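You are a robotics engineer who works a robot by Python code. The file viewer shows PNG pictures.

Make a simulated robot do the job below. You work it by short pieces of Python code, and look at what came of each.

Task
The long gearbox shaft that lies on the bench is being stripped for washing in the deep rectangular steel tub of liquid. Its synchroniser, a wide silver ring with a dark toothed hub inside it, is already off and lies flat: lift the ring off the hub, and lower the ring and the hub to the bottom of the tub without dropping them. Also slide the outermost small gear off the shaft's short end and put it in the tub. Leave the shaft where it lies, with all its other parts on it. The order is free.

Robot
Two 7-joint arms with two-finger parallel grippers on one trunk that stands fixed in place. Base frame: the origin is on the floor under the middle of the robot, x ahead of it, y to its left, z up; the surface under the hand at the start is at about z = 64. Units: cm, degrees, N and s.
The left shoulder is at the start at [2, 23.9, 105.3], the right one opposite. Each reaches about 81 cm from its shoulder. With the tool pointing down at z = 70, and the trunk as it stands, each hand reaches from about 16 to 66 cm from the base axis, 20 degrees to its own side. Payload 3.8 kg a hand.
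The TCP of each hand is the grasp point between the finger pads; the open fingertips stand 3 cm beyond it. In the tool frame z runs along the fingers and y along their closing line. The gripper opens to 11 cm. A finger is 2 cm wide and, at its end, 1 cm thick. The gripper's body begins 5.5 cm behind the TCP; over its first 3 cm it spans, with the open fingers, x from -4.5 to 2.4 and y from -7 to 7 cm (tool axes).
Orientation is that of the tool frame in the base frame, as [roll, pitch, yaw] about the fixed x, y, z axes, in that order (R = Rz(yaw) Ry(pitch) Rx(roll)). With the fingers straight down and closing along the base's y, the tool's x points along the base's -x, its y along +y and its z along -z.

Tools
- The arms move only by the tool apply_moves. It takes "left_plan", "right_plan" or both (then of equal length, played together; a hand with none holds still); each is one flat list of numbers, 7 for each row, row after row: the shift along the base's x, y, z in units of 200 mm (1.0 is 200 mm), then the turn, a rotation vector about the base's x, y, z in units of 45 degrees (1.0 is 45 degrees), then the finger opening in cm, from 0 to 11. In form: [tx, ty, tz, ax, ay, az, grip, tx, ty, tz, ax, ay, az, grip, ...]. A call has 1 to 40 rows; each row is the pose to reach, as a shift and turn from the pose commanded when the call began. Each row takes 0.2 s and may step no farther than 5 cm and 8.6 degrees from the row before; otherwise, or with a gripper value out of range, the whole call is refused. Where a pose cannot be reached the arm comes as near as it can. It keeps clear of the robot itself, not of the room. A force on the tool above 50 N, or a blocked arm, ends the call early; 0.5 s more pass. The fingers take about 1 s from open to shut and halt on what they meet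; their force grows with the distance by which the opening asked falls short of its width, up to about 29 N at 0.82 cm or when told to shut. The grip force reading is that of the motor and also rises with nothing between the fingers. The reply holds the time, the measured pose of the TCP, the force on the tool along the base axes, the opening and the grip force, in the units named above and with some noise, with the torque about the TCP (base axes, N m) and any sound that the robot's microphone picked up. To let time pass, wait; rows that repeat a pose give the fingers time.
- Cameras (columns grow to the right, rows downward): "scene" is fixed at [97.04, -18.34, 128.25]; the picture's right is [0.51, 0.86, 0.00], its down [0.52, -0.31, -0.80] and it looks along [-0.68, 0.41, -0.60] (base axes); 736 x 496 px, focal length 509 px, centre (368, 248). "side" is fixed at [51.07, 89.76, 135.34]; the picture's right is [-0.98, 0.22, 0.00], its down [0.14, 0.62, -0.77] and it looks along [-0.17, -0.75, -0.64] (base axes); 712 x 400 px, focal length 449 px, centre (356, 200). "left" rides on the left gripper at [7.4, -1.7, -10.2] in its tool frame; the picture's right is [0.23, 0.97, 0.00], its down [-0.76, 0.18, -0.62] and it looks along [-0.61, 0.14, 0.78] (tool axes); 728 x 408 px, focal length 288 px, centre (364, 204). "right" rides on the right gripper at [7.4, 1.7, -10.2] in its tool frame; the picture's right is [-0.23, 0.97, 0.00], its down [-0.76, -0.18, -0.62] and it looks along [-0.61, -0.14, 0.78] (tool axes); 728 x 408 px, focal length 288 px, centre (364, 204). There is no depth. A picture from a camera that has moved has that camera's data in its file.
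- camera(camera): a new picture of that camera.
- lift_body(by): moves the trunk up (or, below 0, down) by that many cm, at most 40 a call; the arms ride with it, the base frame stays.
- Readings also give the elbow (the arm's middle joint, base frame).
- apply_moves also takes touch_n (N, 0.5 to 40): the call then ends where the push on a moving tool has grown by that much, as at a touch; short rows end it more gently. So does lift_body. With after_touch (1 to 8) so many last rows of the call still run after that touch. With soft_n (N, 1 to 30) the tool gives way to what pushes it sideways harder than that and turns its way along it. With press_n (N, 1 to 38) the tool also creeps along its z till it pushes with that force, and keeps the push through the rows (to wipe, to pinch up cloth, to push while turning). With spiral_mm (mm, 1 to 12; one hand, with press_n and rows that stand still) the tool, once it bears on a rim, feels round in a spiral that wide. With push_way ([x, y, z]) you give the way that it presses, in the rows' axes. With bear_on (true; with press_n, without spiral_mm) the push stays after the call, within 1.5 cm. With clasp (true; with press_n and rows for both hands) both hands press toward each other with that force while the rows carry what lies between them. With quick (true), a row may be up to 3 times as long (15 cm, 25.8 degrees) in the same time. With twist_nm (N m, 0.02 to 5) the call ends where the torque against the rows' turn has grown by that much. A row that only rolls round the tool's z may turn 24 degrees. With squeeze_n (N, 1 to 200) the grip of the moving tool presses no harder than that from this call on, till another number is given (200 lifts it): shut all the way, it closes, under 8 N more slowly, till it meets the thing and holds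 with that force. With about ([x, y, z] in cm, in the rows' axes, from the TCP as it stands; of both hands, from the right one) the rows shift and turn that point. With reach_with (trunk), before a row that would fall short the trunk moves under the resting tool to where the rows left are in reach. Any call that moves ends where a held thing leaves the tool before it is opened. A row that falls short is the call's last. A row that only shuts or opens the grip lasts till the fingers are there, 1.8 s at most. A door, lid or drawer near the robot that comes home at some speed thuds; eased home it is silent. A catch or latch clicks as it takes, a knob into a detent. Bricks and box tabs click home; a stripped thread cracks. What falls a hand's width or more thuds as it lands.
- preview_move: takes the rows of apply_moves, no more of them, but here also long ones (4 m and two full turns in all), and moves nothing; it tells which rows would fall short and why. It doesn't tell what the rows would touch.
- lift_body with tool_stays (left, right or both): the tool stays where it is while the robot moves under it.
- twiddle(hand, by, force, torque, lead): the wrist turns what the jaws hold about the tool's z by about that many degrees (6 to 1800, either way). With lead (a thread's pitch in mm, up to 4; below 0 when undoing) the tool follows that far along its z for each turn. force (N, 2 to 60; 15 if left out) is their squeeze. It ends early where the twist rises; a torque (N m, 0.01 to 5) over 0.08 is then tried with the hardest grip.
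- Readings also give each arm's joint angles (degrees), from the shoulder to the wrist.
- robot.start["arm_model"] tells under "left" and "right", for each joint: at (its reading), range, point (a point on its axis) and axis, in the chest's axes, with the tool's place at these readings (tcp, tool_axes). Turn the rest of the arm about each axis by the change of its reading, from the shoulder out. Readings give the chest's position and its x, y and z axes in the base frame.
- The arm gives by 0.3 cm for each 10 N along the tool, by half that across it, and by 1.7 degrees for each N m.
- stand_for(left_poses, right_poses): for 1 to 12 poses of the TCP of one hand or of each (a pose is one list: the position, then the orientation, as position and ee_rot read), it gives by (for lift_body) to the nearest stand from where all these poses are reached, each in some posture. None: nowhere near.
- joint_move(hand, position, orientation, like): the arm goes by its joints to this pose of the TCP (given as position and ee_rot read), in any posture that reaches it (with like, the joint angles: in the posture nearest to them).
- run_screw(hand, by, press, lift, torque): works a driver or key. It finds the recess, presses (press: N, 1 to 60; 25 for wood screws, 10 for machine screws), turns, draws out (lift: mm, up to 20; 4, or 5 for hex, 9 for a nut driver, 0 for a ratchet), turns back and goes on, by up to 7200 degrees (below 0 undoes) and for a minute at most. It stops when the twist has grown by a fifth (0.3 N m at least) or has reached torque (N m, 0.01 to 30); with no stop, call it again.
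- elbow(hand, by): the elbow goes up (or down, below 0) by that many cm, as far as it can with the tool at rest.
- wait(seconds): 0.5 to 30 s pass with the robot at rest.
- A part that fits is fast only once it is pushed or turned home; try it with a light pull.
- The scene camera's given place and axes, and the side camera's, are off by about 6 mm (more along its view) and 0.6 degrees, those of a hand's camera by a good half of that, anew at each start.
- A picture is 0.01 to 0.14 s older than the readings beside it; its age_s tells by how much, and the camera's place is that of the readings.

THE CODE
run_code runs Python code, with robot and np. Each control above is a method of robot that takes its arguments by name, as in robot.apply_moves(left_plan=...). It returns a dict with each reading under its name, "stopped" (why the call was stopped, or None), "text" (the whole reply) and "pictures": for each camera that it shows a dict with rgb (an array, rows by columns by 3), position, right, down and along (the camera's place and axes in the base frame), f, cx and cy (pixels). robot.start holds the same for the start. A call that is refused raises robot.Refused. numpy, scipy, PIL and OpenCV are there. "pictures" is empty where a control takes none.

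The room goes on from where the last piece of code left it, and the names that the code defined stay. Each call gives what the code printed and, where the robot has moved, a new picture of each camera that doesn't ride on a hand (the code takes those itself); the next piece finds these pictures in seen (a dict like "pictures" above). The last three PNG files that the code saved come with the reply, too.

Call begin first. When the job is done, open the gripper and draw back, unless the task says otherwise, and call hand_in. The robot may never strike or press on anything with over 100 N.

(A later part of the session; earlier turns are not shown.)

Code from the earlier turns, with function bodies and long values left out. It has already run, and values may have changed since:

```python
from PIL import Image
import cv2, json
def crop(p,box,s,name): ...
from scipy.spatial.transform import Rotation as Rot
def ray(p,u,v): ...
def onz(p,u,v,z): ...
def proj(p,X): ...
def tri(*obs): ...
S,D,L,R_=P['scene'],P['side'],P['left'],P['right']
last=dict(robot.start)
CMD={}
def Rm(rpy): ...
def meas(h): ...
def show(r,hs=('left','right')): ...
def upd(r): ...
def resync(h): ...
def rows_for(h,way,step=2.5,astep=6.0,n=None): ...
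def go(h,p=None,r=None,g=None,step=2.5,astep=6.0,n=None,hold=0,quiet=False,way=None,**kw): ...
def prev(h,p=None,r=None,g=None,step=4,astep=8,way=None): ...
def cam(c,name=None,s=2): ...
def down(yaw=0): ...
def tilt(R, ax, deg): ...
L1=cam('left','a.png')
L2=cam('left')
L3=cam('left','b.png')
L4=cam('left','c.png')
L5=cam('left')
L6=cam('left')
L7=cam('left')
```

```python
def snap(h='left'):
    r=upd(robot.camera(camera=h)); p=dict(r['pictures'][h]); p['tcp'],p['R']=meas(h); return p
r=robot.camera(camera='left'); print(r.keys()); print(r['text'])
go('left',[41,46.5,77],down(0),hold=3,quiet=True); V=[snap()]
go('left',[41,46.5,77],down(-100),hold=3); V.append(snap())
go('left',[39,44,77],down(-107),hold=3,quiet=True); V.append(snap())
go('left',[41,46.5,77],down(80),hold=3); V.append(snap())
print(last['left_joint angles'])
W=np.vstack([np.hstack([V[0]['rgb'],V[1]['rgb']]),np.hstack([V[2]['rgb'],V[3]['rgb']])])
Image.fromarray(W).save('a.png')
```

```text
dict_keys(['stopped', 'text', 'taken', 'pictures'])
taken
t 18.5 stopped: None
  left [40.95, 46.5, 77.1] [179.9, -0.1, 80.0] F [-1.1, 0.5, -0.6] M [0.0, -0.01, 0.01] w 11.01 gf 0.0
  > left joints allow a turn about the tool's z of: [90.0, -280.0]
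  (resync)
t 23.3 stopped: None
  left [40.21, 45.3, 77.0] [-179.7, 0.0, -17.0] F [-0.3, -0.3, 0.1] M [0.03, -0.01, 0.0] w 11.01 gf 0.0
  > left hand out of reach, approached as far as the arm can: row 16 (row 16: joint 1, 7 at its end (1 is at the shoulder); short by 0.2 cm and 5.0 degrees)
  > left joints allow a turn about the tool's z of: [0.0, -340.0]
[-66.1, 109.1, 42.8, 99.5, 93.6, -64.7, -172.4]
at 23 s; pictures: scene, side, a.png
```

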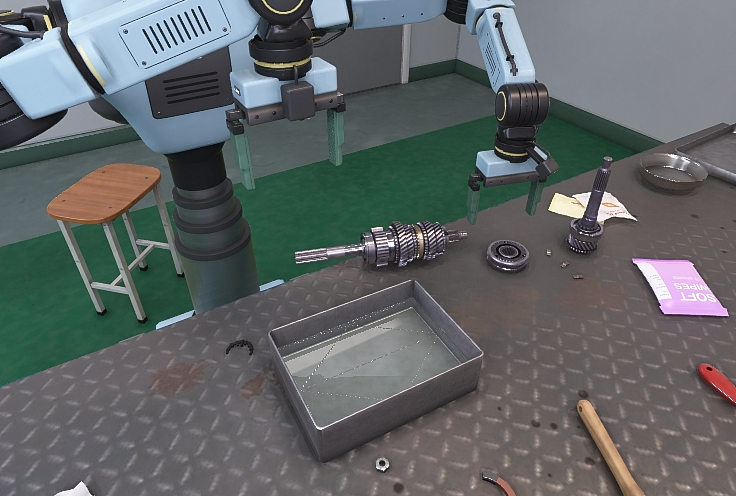

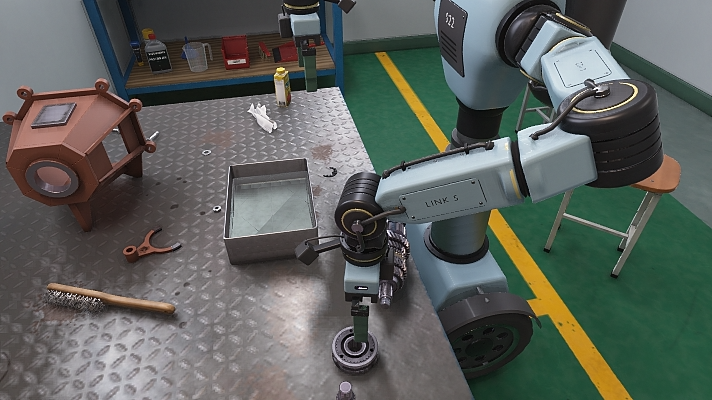

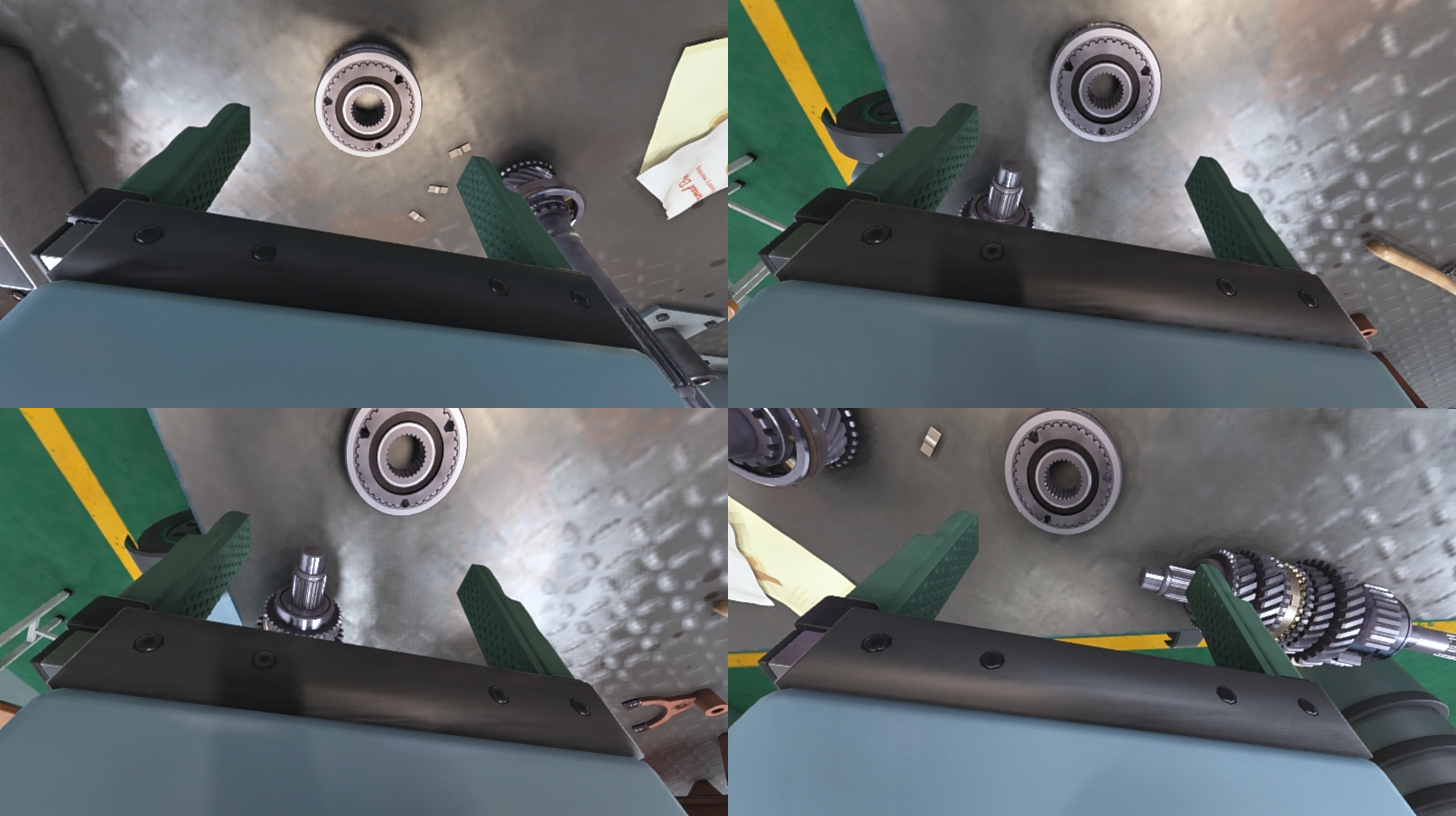

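```python
go('left',[41,46.5,77],down(-100),quiet=True)
go('left',[41,46.5,77],down(0),quiet=True)
go('left',[42,47,77],down(73),hold=3); V.append(snap())
print(last['left_joint angles'])
def rect(p,cx,cy,z,half=5,res=50):
    xs=np.arange(-half,half,1/res)
    Y,X=np.meshgrid(cy+xs,cx+xs)
    uv=proj(p,np.stack([X,Y,np.full_like(X,z)],-1)).astype(np.float32)
    return cv2.remap(np.asarray(p['rgb']),uv[...,0],uv[...,1],cv2.INTER_CUBIC)
views=[L1,L2,L7]+V
ims=[rect(p,41.5,47,66.2,5,36) for p in views]
for im in ims:
    cv2.line(im,(180,0),(180,360),(255,0,0),1);cv2.line(im,(0,180),(360,180),(255,0,0),1)
Image.fromarray(np.vstack([np.hstack(ims[:4]),np.hstack(ims[4:])])).save('a.png')
```

```text
t 34.3 stopped: None
  left [41.78, 46.97, 76.95] [179.9, 0.1, -107.1] F [-0.3, -0.5, -0.7] M [0.01, 0.01, 0.0] w 11.01 gf 0.0
  > left joints allow a turn about the tool's z of: [260.0, -110.0]
[-50.2, 134.2, 2.9, 93.0, 129.1, -40.3, 79.5]
at 34 s; pictures: scene, side, a.png
```

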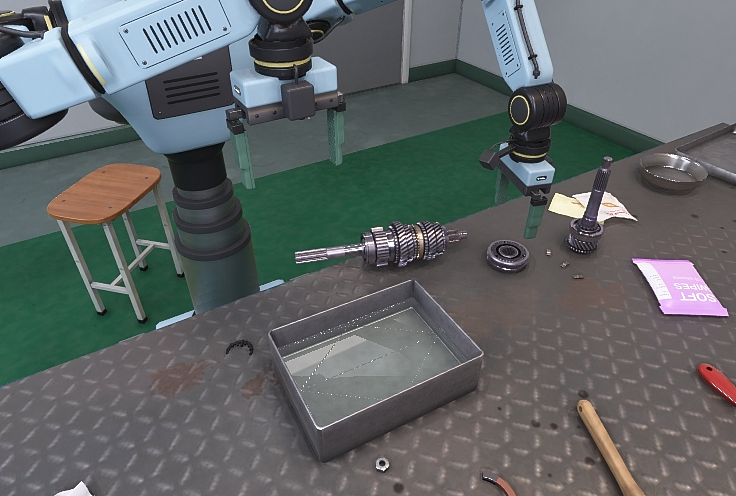

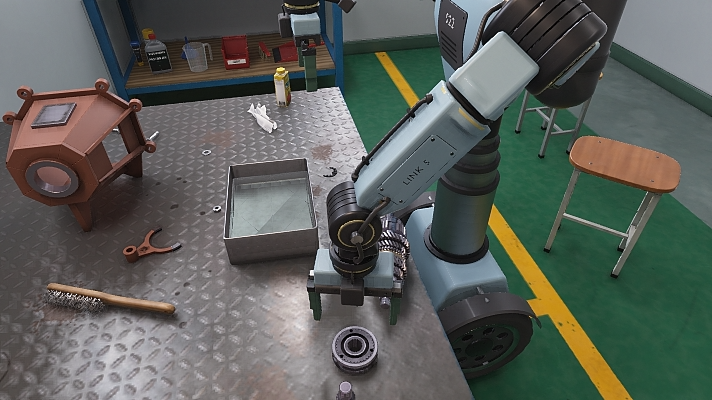

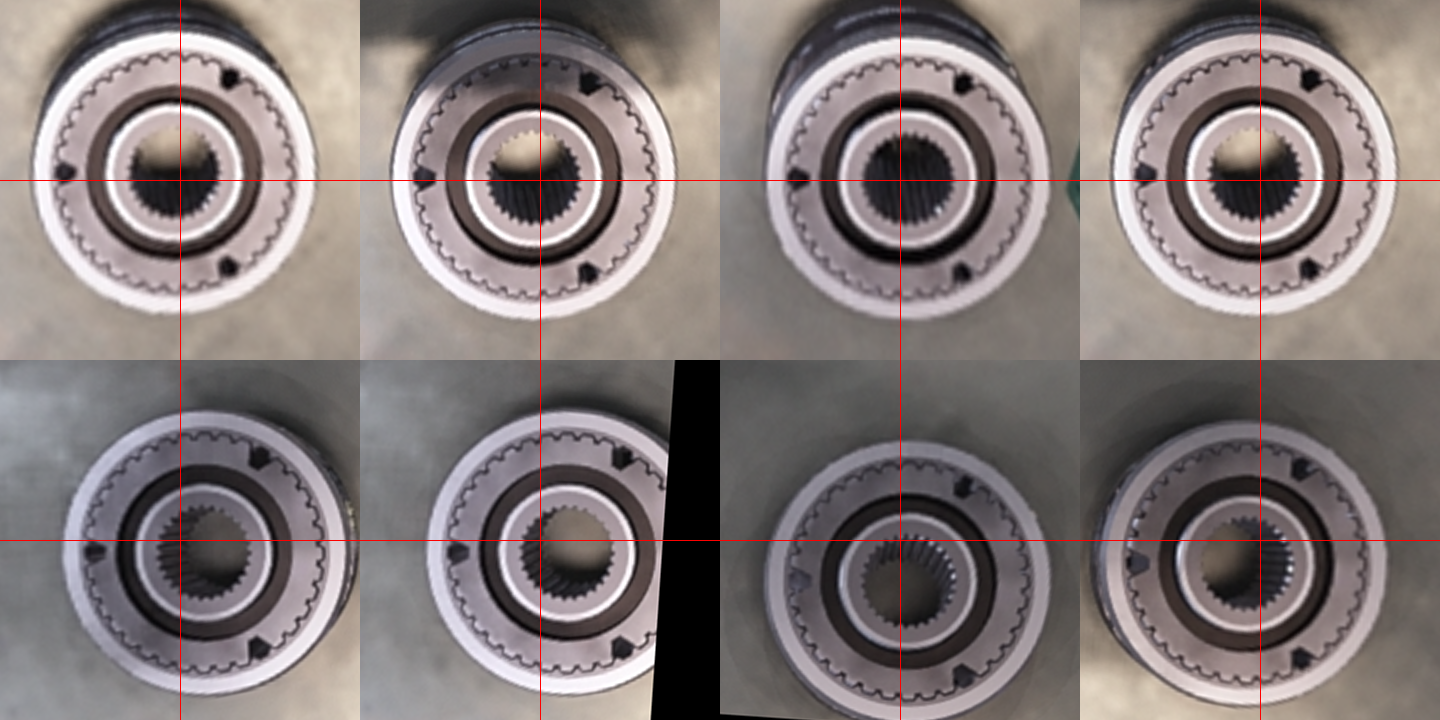

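```python
from scipy.optimize import least_squares
pk=[[(66,173),(230,78),(228,268)],[(65,177),(229,82),(228,273)],[(79,178),(243,83),(242,273)],[(66,174),(231,79),(229,270)],
[(95,192),(260,98),(258,288)],[(98,193),(263,98),(262,288)],[(79,220),(244,126),(242,316)],[(57,203),(222,108),(221,299)]]
obs=[[proj(p,[36.5+v/36,42+u/36,66.2]) for u,v in k] for p,k in zip(views,pk)]
def corr(p,c):
    M=np.array([p['right'],p['down'],p['along']]).T
    M2=M@Rot.from_rotvec(np.radians(c[3:6])).as_matrix()
    q=dict(p); q['position']=np.array(p['position'])+M@c[:3]; q['right'],q['down'],q['along']=M2.T; return q
def res(x):
    c=x[:6];X=x[6:].reshape(3,3);o=[]
    for p,ob in zip(views,obs): o+=list((proj(corr(p,c),X)-np.array(ob)).ravel()/0.5)
    return np.array(o+list(c[:3]/0.35)+list(c[3:]/0.35))
x0=np.r_[np.zeros(6),[41.5,44,66.2,39,48.5,66.2,44,48.5,66.2]]
s=least_squares(res,x0);CL=s.x[:6];N=s.x[6:].reshape(3,3)
print(CL,N,N.mean(0),np.std(s.fun[:-6])*0.5)
print(np.sqrt(np.diag(np.linalg.inv(s.jac.T@s.jac))))
# fingertip check
p=corr(V[0],CL)
im=crop(p,(180,60,560,230),3.8,'a.png'); a=np.array(im)
for pp,col in((V[0],(255,0,0)),(p,(255,255,0))):
  for y in(-5.5,5.5):
    for x in(-1,1):
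        X=V[0]['tcp']+V[0]['R'].apply([x,y,3]);u,v=proj(pp,X)
        cv2.circle(a,(int((u+.5-180)*3.8),int((v+.5-60)*3.8)),3,col,-1)
Image.fromarray(a).save('a.png')
```

```text
[ 0.26  0.39  0.36 -0.39 -0.49  0.35] [[41.94 44.12 66.42]
 [39.37 48.67 66.39]
 [44.62 48.58 66.42]] [41.98 47.12 66.41] 0.7851671329941796
[0.07 0.22 0.27 0.16 0.16 0.18 0.02 0.02 0.36 0.02 0.02 0.36 0.02 0.02 0.36]
at 34 s; pictures: a.png
```

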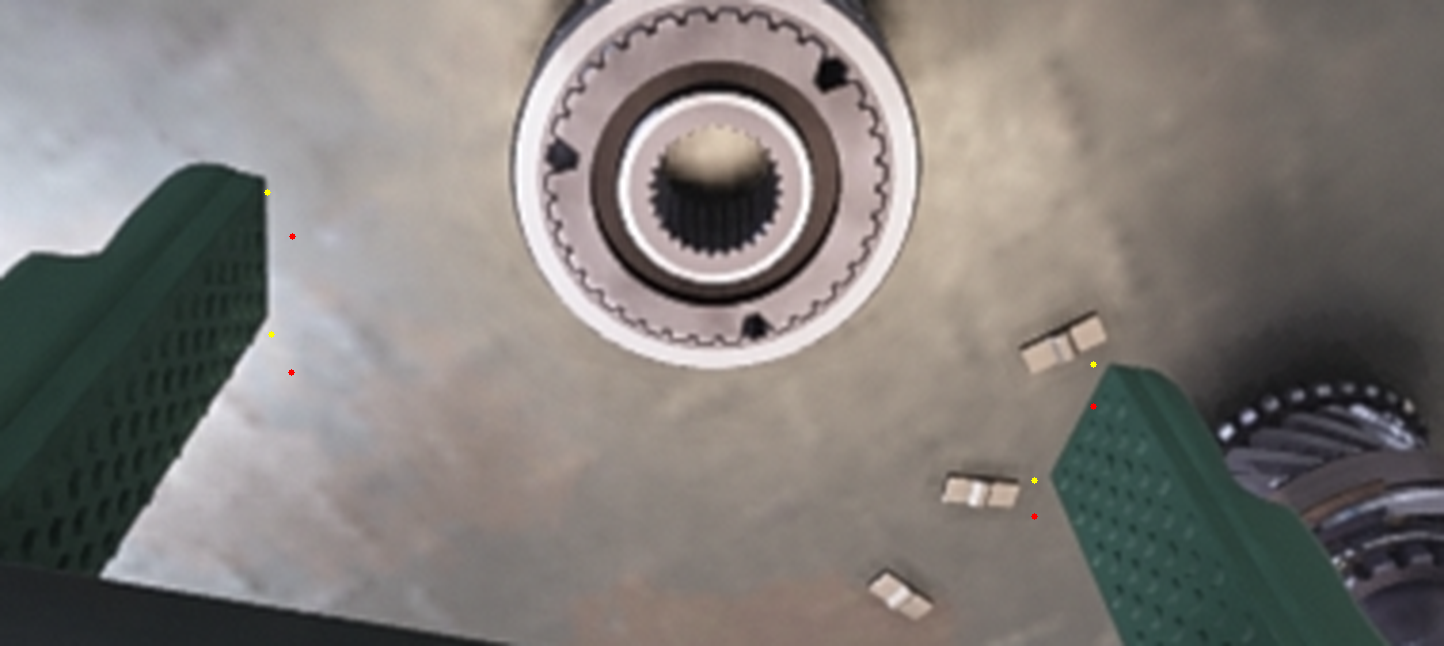

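```python
def cp(x,y,x0,y0,s): return (x/s+x0-.5,y/s+y0-.5)
fo=np.array([cp(x,y,180,60,3.8) for x,y in[(265,179),(269,320),(1111,365),(1052,477)]])
Rt=down(0)
# nominal camera in the tool frame, from the mean over views with poses
FT=np.array([[1,-5.5,3],[-1,-5.5,3],[1,5.5,3],[-1,5.5,3]])
print([ (np.round(v['R'].inv().apply(v['position']-v['tcp']),2)) for v in V])
pt={'position':np.mean([v['R'].inv().apply(v['position']-v['tcp']) for v in V],0),'f':V[0]['f'],'cx':364,'cy':204}
for k in('right','down','along'):
    a=np.mean([v['R'].inv().apply(v[k]) for v in V],0); pt[k]=a/np.linalg.norm(a)
def res2(x):
    return np.r_[res(x),((proj(corr(pt,x[:6]),FT)-fo)/0.7).ravel()]
s=least_squares(res2,s.x);CL=s.x[:6];N=s.x[6:].reshape(3,3)
print(CL,N,N.mean(0),np.std(s.fun[:-14])*0.5,s.fun[-8:]*.7)
C=lambda p:corr(p,CL)
print('tip',tri((C(L5),*cp(1036,548,200,20,4.5)),(C(L6),*cp(1105,370,180,0,4.5)),(C(L7),*cp(845,536,140,0,4.5)),(C(L3),*cp(903,316,0,0,2)),(C(L1),*cp(597,58,0,0,2))))
crop(V[2],(240,120,380,250),7,'a.png')
crop(L4,(150,50,480,220),4.4,'b.png')
crop(L3,(0,20,480,200),3,'c.png')
```

```text
[array([  7.58,  -1.77, -10.29]), array([  7.48,  -1.72, -10.26]), array([  7.37,  -1.86, -10.17]), array([  7.26,  -1.71, -10.22]), array([  7.3 ,  -1.89, -10.29])]
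[ 0.22  0.38  0.53 -0.2  -0.33  0.22] [[41.94 44.14 66.34]
 [39.36 48.66 66.31]
 [44.59 48.58 66.34]] [41.96 47.13 66.33] 0.8082669699336821 [ 0.24  0.28  0.05  1.77 -0.61 -1.35 -1.32  0.47]
tip (array([35.12, 41.86, 68.36]), [array([-0.6,  0.9]), array([ 1.3, -2.9]), array([-1.3,  0.5]), array([ 0.1, -0.6]), array([0.5, 2. ])])
at 34 s; pictures: a.png, b.png, c.png
```

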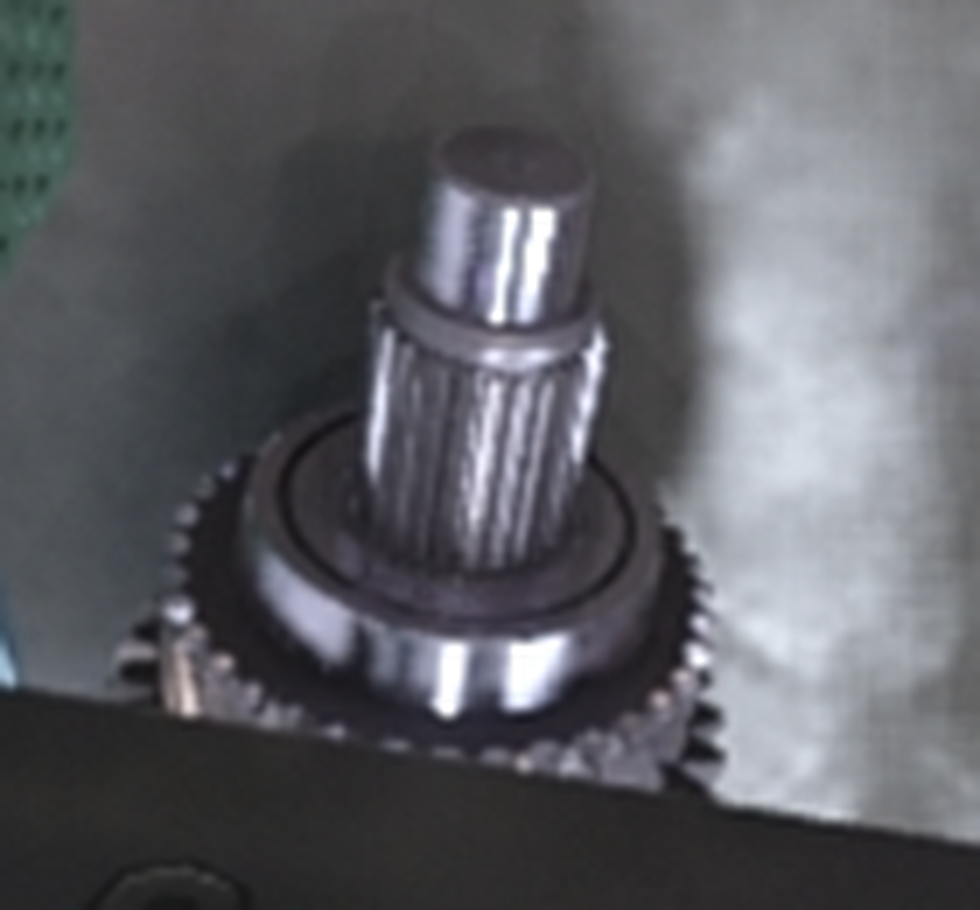

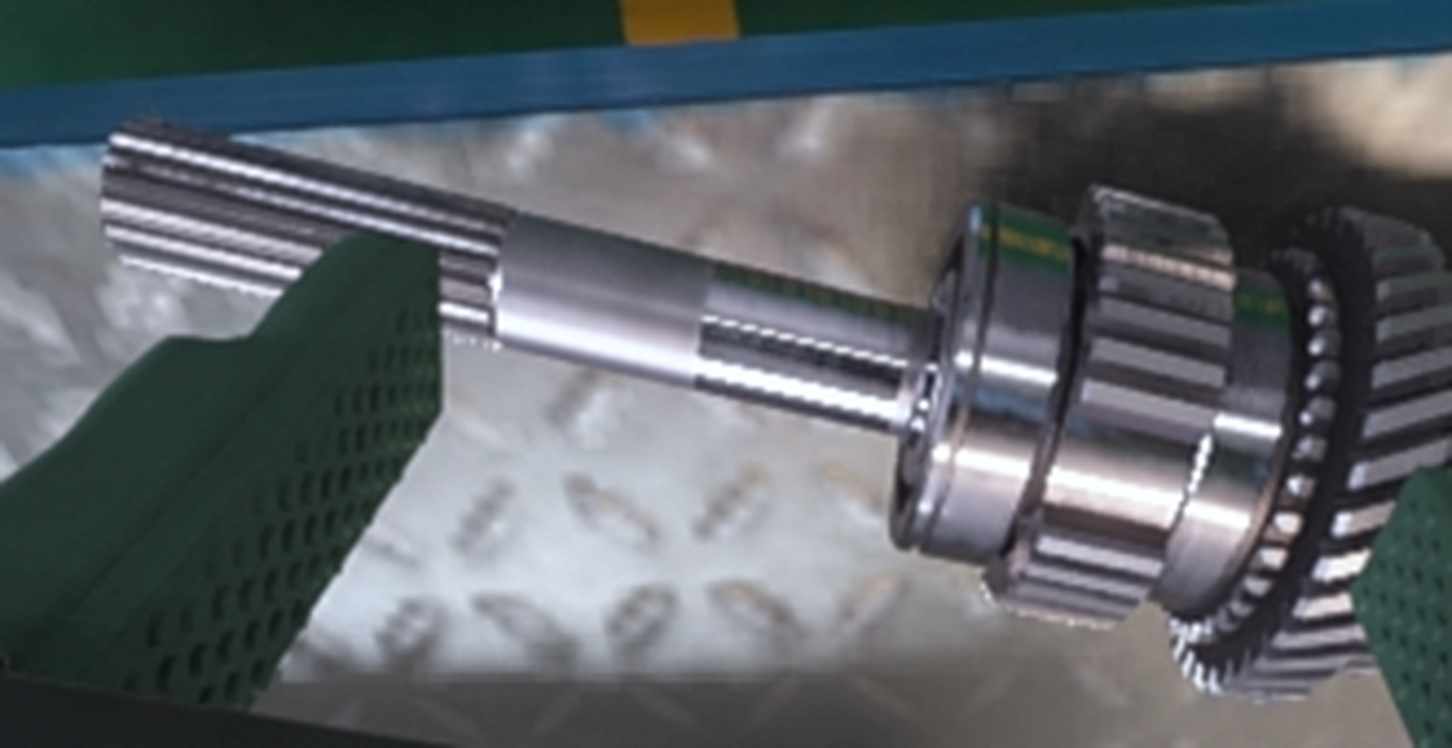

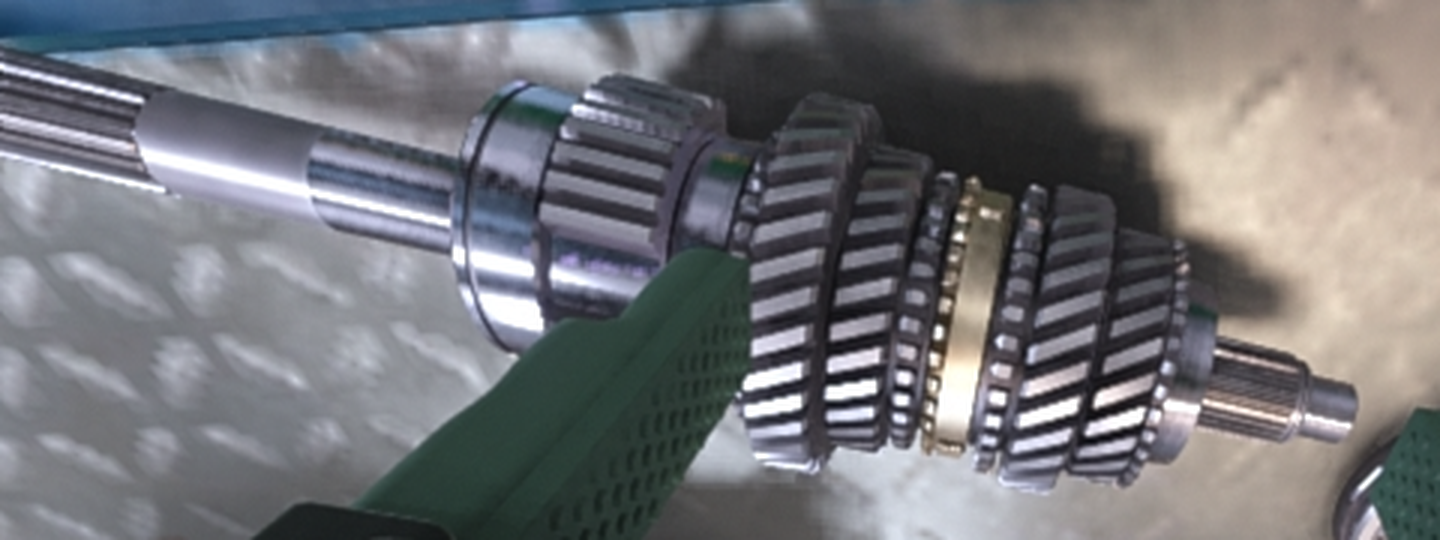

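```python
for uv in[(460,150),(438,189),(417,216)]: print('key',onz(C(V[0]),*uv,64.3))
prev('right',[34,-20,92],down(0))
go('right',[34,-20,92],down(0))
go('left',[42,47,84],down(20),quiet=True)
for q in([49.5,14,67.4],[56.8,8.5,67.4],[49.3,3,67.4]):
    prev('left',way=[([42,30,84],down(0),None),([q[0],q[1],84],down(0),None),(q,None,None)])
go('left',[48,10,86],down(0),hold=2)
T1=snap(); crop(T1,(0,0,728,408),2,'a.png')
print(last['left_joint angles'],last['left_elbow'])
```

```text
key [44.3 56.1 64.3]
key [48.75 55.82 64.3 ]
key [52.54 55.   64.3 ]
every row is in reach
t 37.1 stopped: None
  right [34.03, -20.16, 91.88] [180.0, -0.1, 179.9] F [0.0, 0.8, 0.3] M [0.01, 0.0, 0.0] w 11.01 gf 0.1
  > right joints allow a turn about the tool's z of: [280.0, -60.0]
left hand would fall short: row 9, 10, 11, 12, 13, 14, 15 (row 9: joint 1, 2 at its end (1 is at the shoulder); short by 2.3 cm and 0.0 degrees; another posture of the arm reaches the last pose; with reach_with the robot looks for a place from which the rows are in reach)
left hand would fall short: row 9, 10, 11, 12, 13, 14, 15, 16, 17 (row 9: joint 1, 2 at its end (1 is at the shoulder); short by 3.5 cm and 0.0 degrees; another posture of the arm reaches the last pose; with reach_with the robot looks for a place from which the rows are in reach)
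left hand would fall short: row 9, 10, 11, 12, 13, 14, 15, 16, 17 (row 9: joint 1, 2 at its end (1 is at the shoulder); short by 3.4 cm and 0.0 degrees; another posture of the arm reaches the last pose; with reach_with the robot looks for a place from which the rows are in reach)
  (resync)
t 42.4 stopped: None
  left [46.48, 18.0, 85.69] [179.8, -0.1, -175.7] F [0.3, 0.2, 0.7] M [-0.03, -0.03, 0.0] w 11.01 gf 0.0
  > left hand out of reach, approached as far as the arm can: row 13 (row 13: joint 1, 2 at its end (1 is at the shoulder); short by 1.0 cm and 0.0 degrees)
  > left joints allow a turn about the tool's z of: [230.0, -110.0]
[-66.6, 146.8, 56.2, 98.7, 107.4, -68.3, 60.6] [28.65, 39.61, 114.99]
at 42 s; pictures: scene, side, a.png
```

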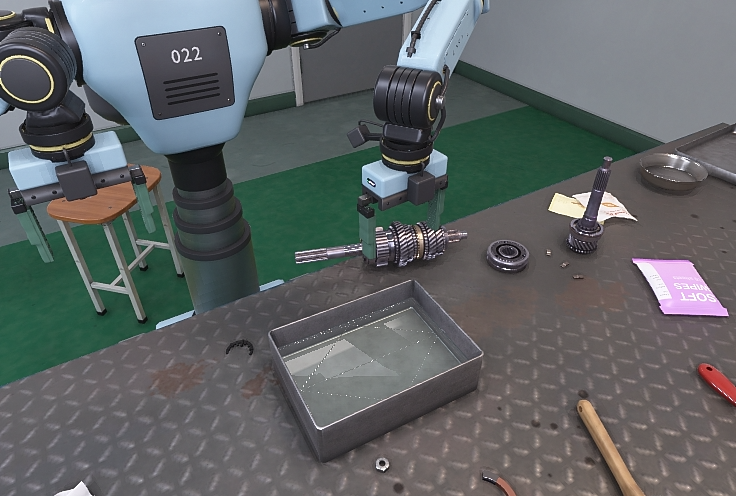

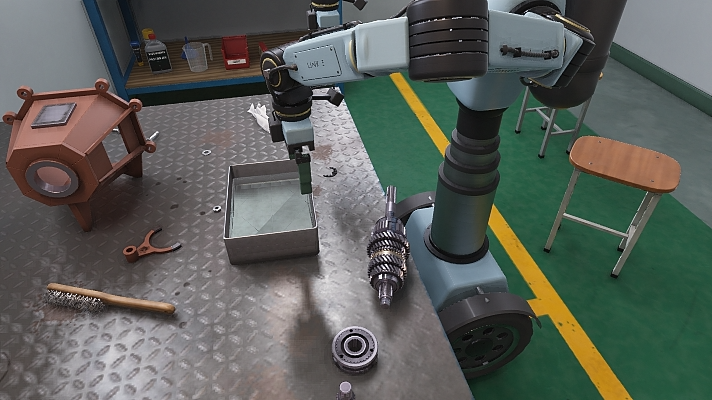

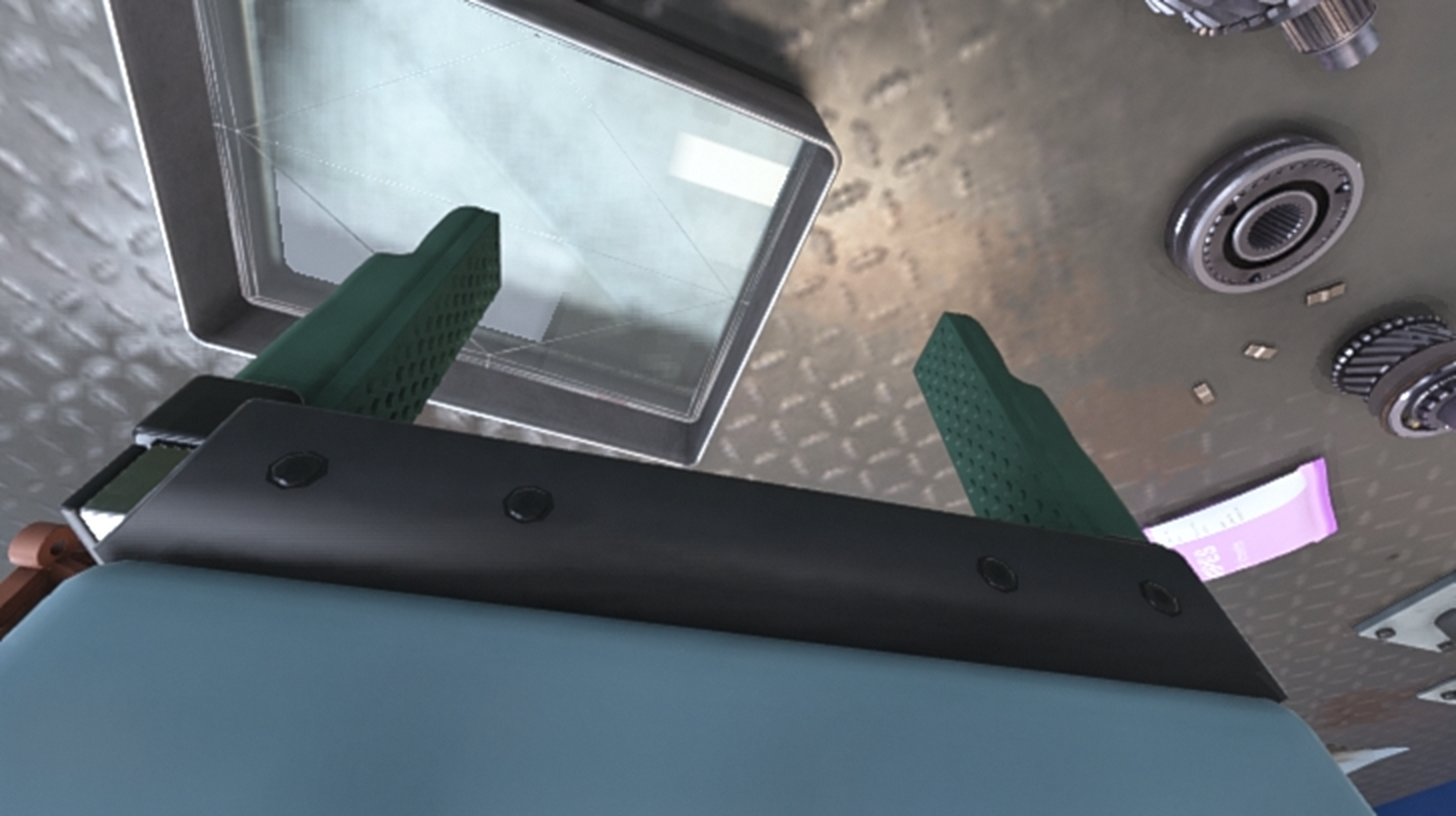

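```python
AM=robot.start['arm_model']
def fk(h,q,chest=None):
    m=AM[h]; chest=np.array(last['chest position']) if chest is None else chest
    R=np.eye(3);t=np.zeros(3);pts=[]
    for i in range(7):
        a=np.array(m['axis'][i]);a/=np.linalg.norm(a);p=np.array(m['point'][i])
        pts.append(R@p+t+chest)
        Ri=Rot.from_rotvec(a*np.radians(q[i]-m['at'][i])).as_matrix()
        t=t+R@(p-Ri@p);R=R@Ri
    return R@np.array(m['tcp'])+t+chest,Rot.from_matrix(R@np.array(m['tool_axes']).T),np.array(pts)
for h in('left','right'):
    p,r,pts=fk(h,last[h+'_joint angles']);print(h,last[h+'_joint angles'],p,r.as_euler('xyz',degrees=True),pts[3],last[h+'_position'],last[h+'_elbow'])
def ik(h,p,r,q0,w=0.01,chest=None):
    rg=np.array(AM[h]['range']);q0=np.clip(q0,rg[:,0]+1,rg[:,1]-1)
    def f(q):
        pp,rr,_=fk(h,q,chest);return np.r_[(pp-p)*5,np.degrees((rr*r.inv()).as_rotvec())*2,(q-q0)*w]
    s=least_squares(f,q0,bounds=(rg[:,0],rg[:,1]));return s.x,np.linalg.norm(s.fun[:6])
q0=np.array([50,45,-60,90,-86,70,-30.])
for nm,p,r in[('now',[46.5,18,86],down(0)),('ring',[42,47,67.4],down(0)),('t1',[49.5,14,67.4],down(0)),('t2',[56.8,8.5,67.4],down(0)),('t3',[49.3,3,67.4],down(0))]:
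  for q0 in ([50,45,-60,90,-86,70,-30.],[50,45,-60,90,86,-70,30.]):
    q,e=ik('left',np.array(p),r,np.array(q0));print(nm,q.round(0),round(e,2),fk('left',q)[2][3])
Tc=C(T1)
for uv in[(838,152),(695,464),(190,338)]: print(onz(Tc,*cp(*uv,0,0,2),71.5))
print(tri((Tc,*cp(693,419,0,0,2)),(S,463,364)))
```

```text
left [-66.6, 146.8, 56.2, 98.7, 107.4, -68.3, 60.6] [46.43 17.98 85.67] [ 179.6    -0.13 -175.67] [ 28.62  39.49 115.04] [46.48, 18.0, 85.69] [28.65, 39.61, 114.99]
right [90.9, 52.7, -79.6, 127.6, -82.7, 98.4, -104.5] [ 34.01 -20.02  91.92] [179.94  -0.02 179.99] [ 23.81 -47.75 106.18] [34.03, -20.12, 91.88] [23.78, -47.92, 106.21]
now [  78.   38.  -74.   99.  -98.  100. -121.] 0.01 [ 28.66  41.58 100.45]
now [  73.   37.  -68.   99.   78. -104.   58.] 0.0 [28.58 41.05 98.49]
ring [  52.   67.  -72.   84. -103.   71. -163.] 0.01 [14.43 52.49 96.63]
ring [ 47.  66. -65.  84.  75. -73.  17.] 0.0 [14.07 52.34 95.67]
t1 [  67.   26.  -88.   77. -109.   78. -127.] 0.01 [29.88 35.4  93.6 ]
t1 [ 59.  25. -75.  77.  63. -85.  50.] 0.0 [28.54 34.95 90.46]
t2 [  70.    5.  -86.   42. -105.   76. -142.] 0.02 [32.39 23.94 94.19]
t2 [ 67.   5. -78.  42.  67. -79.  37.] 0.01 [31.93 23.75 93.  ]
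t3 [  68.   10.  -90.   67. -108.   78. -121.] 0.01 [31.99 26.37 93.41]
t3 [ 62.   9. -79.  67.  62. -85.  56.] 0.0 [30.7  26.06 90.51]
[44.54 22.13 71.5 ]
[62.76 21.16 71.5 ]
[61.69 -4.57 71.5 ]
(array([61.49, 20.13, 68.65]), [array([-3.5, -3.1]), array([ 3.4, -1.5])])
at 42 s; pictures: none, as the robot has not moved
```

```python
go('left',[40,28,96],down(0))
q,e=ik('left',np.array([40,30,94]),down(0),np.array([80,50,-70,105,80,-100,50.]));print(q,e)
def jm(h,p,r,like):
    res=upd(robot.joint_move(hand=h,position=[float(x) for x in p],orientation=[float(x) for x in r.as_euler('xyz',degrees=True)],like=[float(x) for x in like]))
    CMD[h][0]=np.array(p,float);CMD[h][1]=r
    pm,rm=meas(h)
    if np.linalg.norm(pm-CMD[h][0])>0.6: resync(h)
    show(res,(h,));print(last[h+'_joint angles'],last[h+'_elbow'])
try: jm('left',[40,30,94],down(0),q)
except robot.Refused as ex: print('refused',ex)
```

```text
t 44.2 stopped: None
  left [39.9, 27.99, 96.06] [-179.7, 0.3, -179.9] F [-0.6, 0.3, -0.2] M [0.04, -0.01, -0.02] w 11.01 gf 0.1
  > left joints allow a turn about the tool's z of: [220.0, -140.0]
[  82.31   60.51  -66.26  112.87   93.17 -107.16   52.05] 0.0009952838894163906
t 48.7 stopped: None
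  left [40.01, 29.88, 93.89] [-180.0, -0.1, 179.9] F [-0.3, -0.6, 0.1] M [-0.01, -0.01, 0.04] w 11.01 gf 0.1
[79.1, 59.8, -62.7, 113.0, 92.0, -108.6, 52.1] [20.71, 50.17, 103.28]
at 49 s; pictures: scene, side
```

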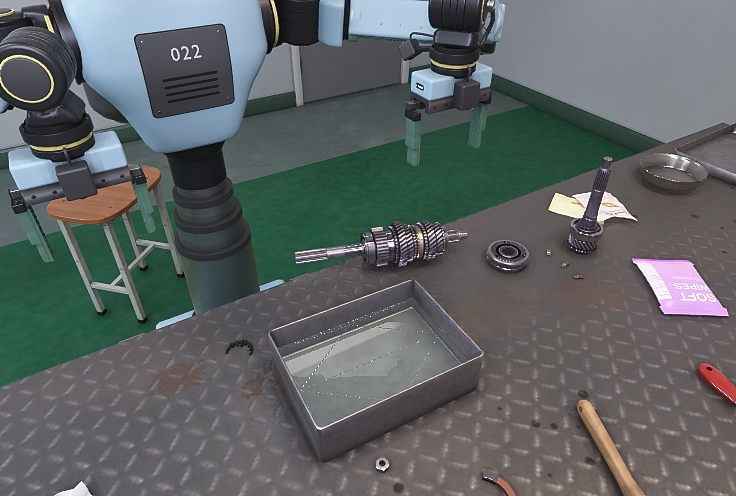

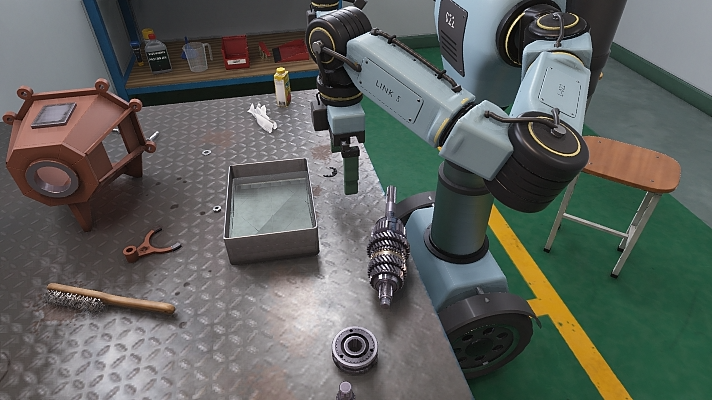

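```python
RC=np.array([41.96,47.13])
for q in([49.5,14,67.4],[56.8,8.5,67.4],[49.3,3,67.4]):
    prev('left',way=[([*RC,80],down(0),None),([*RC,67.3],None,None),([*RC,80],None,None),([q[0],q[1],80],down(0),None),(q,None,None)],step=4.9)
go('left',[*RC,84],down(0),quiet=True)
go('left',[*RC,71],down(0),g=10.2,hold=3)
A=snap(); crop(A,(180,20,560,260),3.8,'a.png')
print(last['left_joint angles'],last['left_elbow'])
```

```text
every row is in reach
every row is in reach
every row is in reach
t 52.8 stopped: None
  left [41.93, 47.23, 71.07] [-179.9, -0.1, 179.9] F [-0.1, -0.2, 0.3] M [-0.04, 0.0, -0.02] w 10.23 gf 0.1
  > left joints allow a turn about the tool's z of: [190.0, -150.0]
[55.5, 69.6, -72.4, 87.6, 79.0, -74.8, 17.5] [13.86, 53.34, 98.58]
at 53 s; pictures: scene, side, a.png
```

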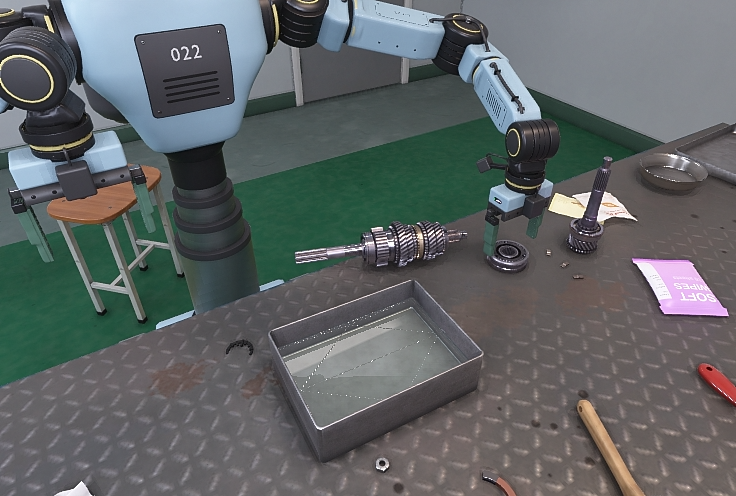

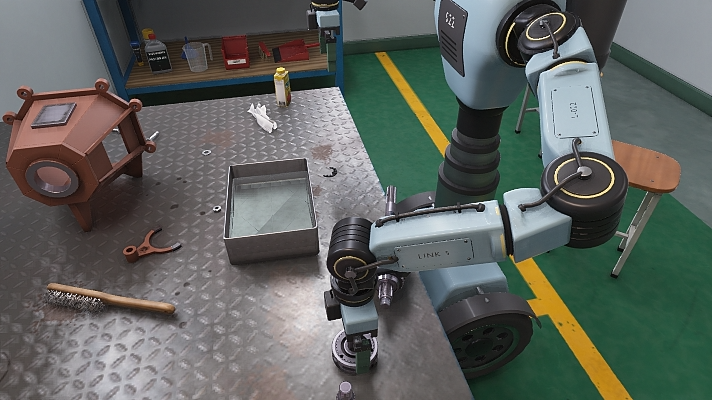

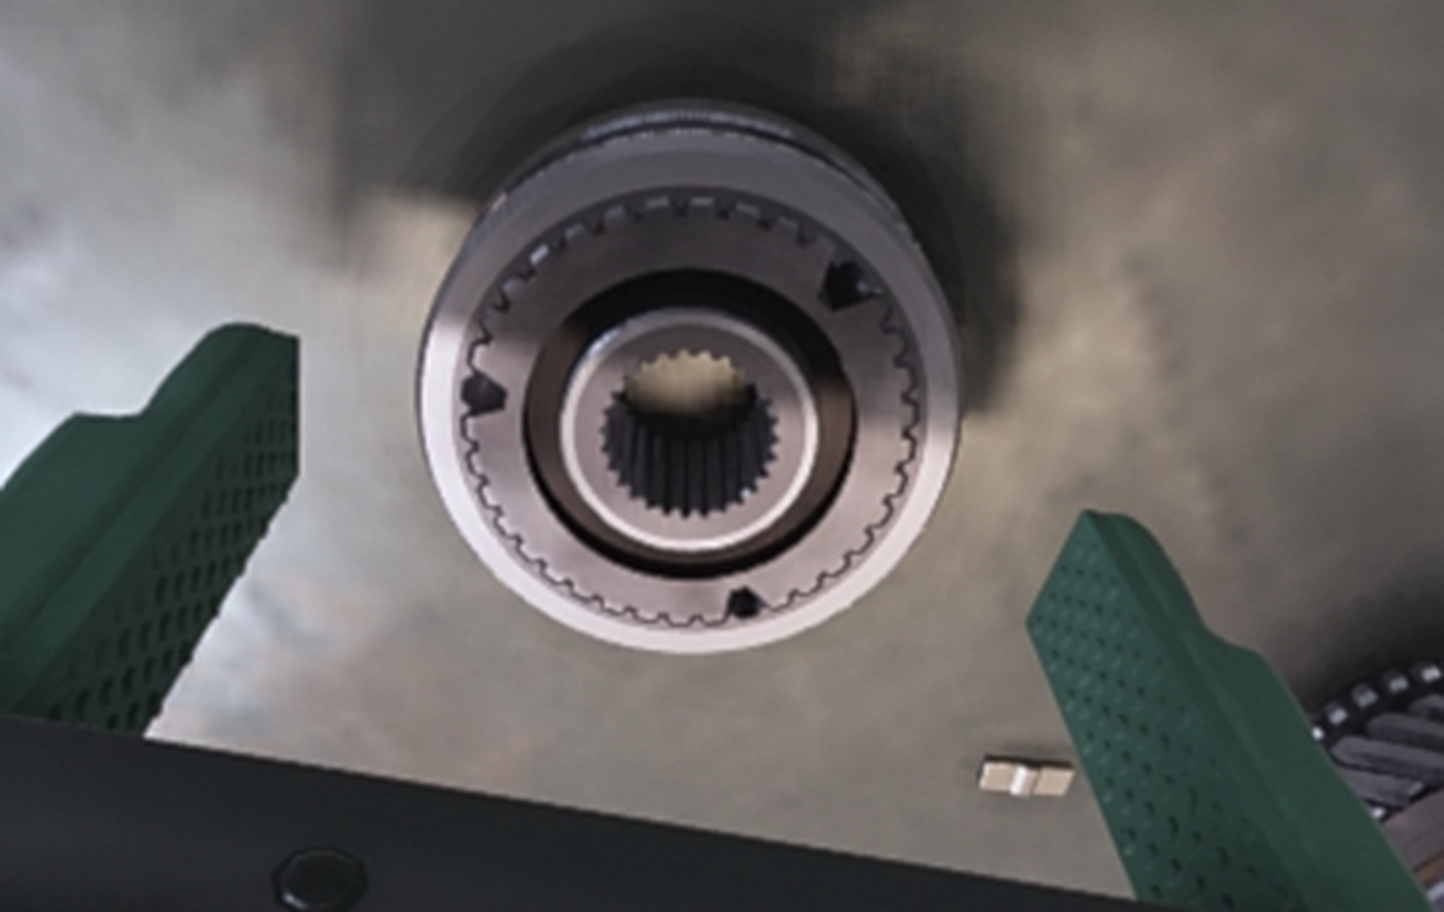

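```python
print(np.mean([onz(C(A),*cp(x,y,180,20,3.8),66.33) for x,y in[(484,394),(845,285),(744,602)]],0))
show(upd(robot.wait(seconds=0.6)),('left',))
go('left',[*RC,68.2],step=1,touch_n=4)
go('left',[*RC,66.2],step=0.1,touch_n=3)
show(upd(robot.wait(seconds=0.6)),('left',))
A=snap(); crop(A,(180,20,560,260),3.8,'a.png')
```

```text
[41.89 47.25 66.33]
t 53.4 stopped: None
  left [41.93, 47.24, 71.1] [-179.9, -0.1, 179.9] F [0.7, -0.5, 0.8] M [0.01, -0.01, -0.02] w 10.23 gf 0.1
t 55.0 stopped: None
  left [42.01, 47.17, 68.3] [-179.9, -0.1, 179.9] F [0.3, 0.1, 1.5] M [0.02, 0.02, 0.04] w 10.23 gf 0.1
  > left joints allow a turn about the tool's z of: [190.0, -150.0]
  (resync)
t 58.5 stopped: stopped in row 15 (left hand): the force on the tool changed by as much as was asked; the commanded pose now lies on the row's line, as far along as the tool got
  left [42.05, 47.08, 67.06] [-180.0, -0.1, 179.9] F [0.2, -0.6, -0.1] M [0.01, 0.01, 0.02] w 10.23 gf 0.1
  > left joints allow a turn about the tool's z of: [190.0, -150.0]
  > stopped in row 15 (left hand): the force on the tool changed by as much as was asked; the commanded pose now lies on the row's line, as far along as the tool got
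t 59.1 stopped: None
  left [42.05, 47.08, 67.06] [-180.0, -0.1, 179.9] F [-0.7, 0.2, 1.4] M [0.01, -0.02, 0.0] w 10.23 gf 0.5
at 59 s; pictures: scene, side, a.png
```

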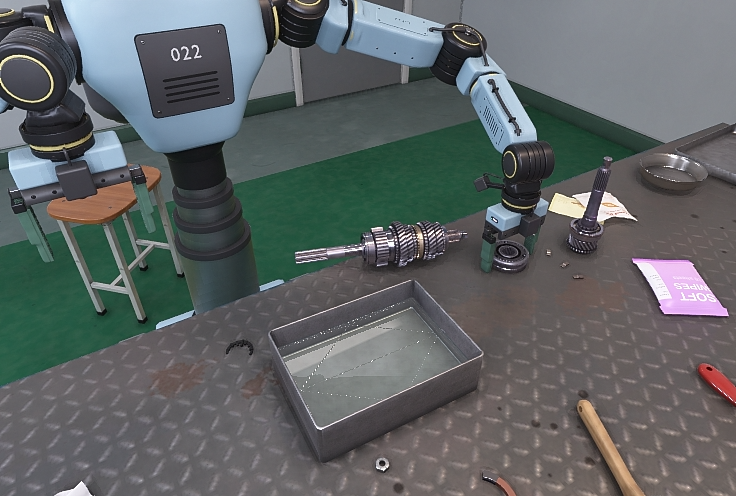

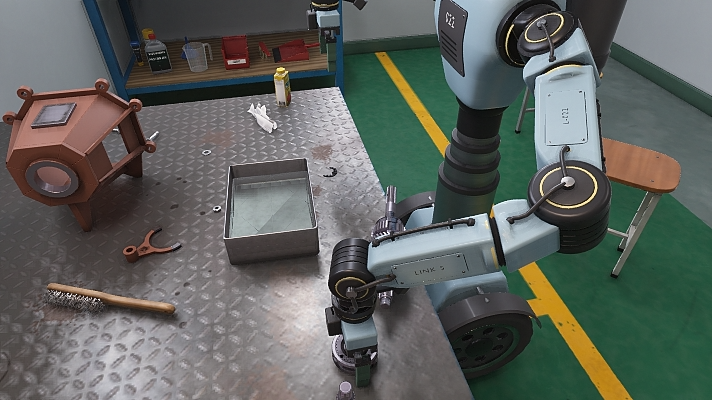

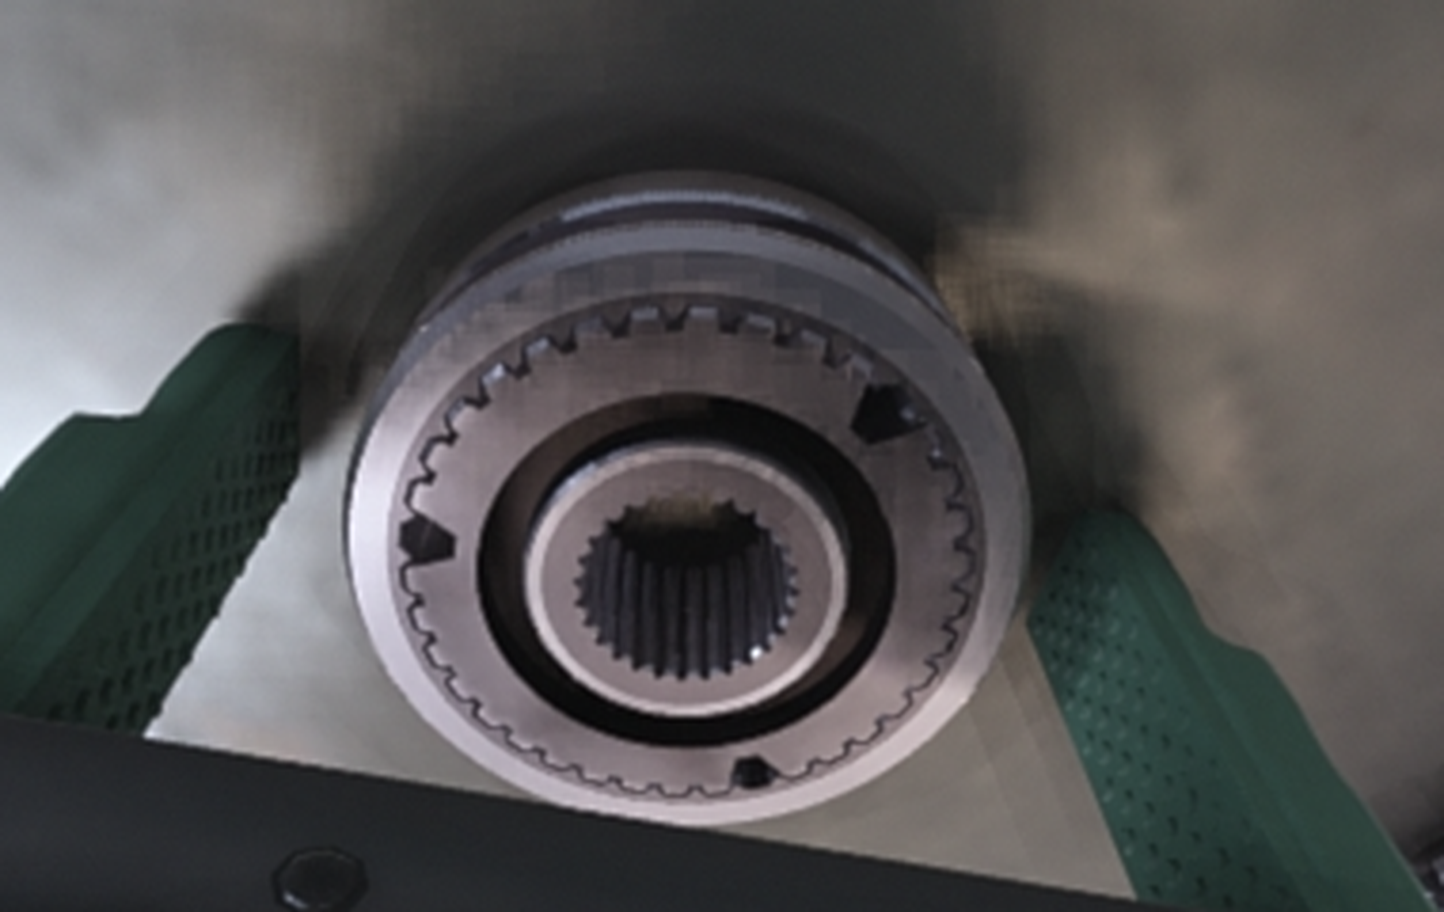

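```python
go('left',[41.95,47.17,67.3],down(0),quiet=True)
go('left',g=8.8,hold=1,quiet=True)
go('left',g=6.5,hold=3,squeeze_n=12)
go('left',g=6.5,hold=3,squeeze_n=200)
go('left',CMD['left'][0]+[0,0,1.0],step=0.125,hold=4)
A=snap(); crop(A,(180,20,560,260),3.8,'a.png')
B=cam('scene'); crop(B,(460,210,560,290),10,'b.png')
```

```text
t 61.9 stopped: None
  left [41.9, 47.31, 67.22] [-179.9, -0.1, 179.9] F [-0.1, -1.7, -0.3] M [0.03, -0.02, -0.02] w 8.0 gf 11.2
  > left joints allow a turn about the tool's z of: [190.0, -150.0]
t 62.8 stopped: None
  left [41.9, 47.32, 67.22] [-179.9, -0.1, 179.9] F [0.0, -0.5, -0.4] M [0.05, -0.05, -0.03] w 7.97 gf 28.6
  > left joints allow a turn about the tool's z of: [190.0, -150.0]
t 65.3 stopped: None
  left [41.87, 47.1, 68.21] [-179.9, -0.1, 179.9] F [0.0, 0.6, -2.2] M [0.0, 0.03, 0.01] w 7.97 gf 28.5
  > left joints allow a turn about the tool's z of: [190.0, -150.0]
at 65 s; pictures: scene, side, a.png, b.png
```

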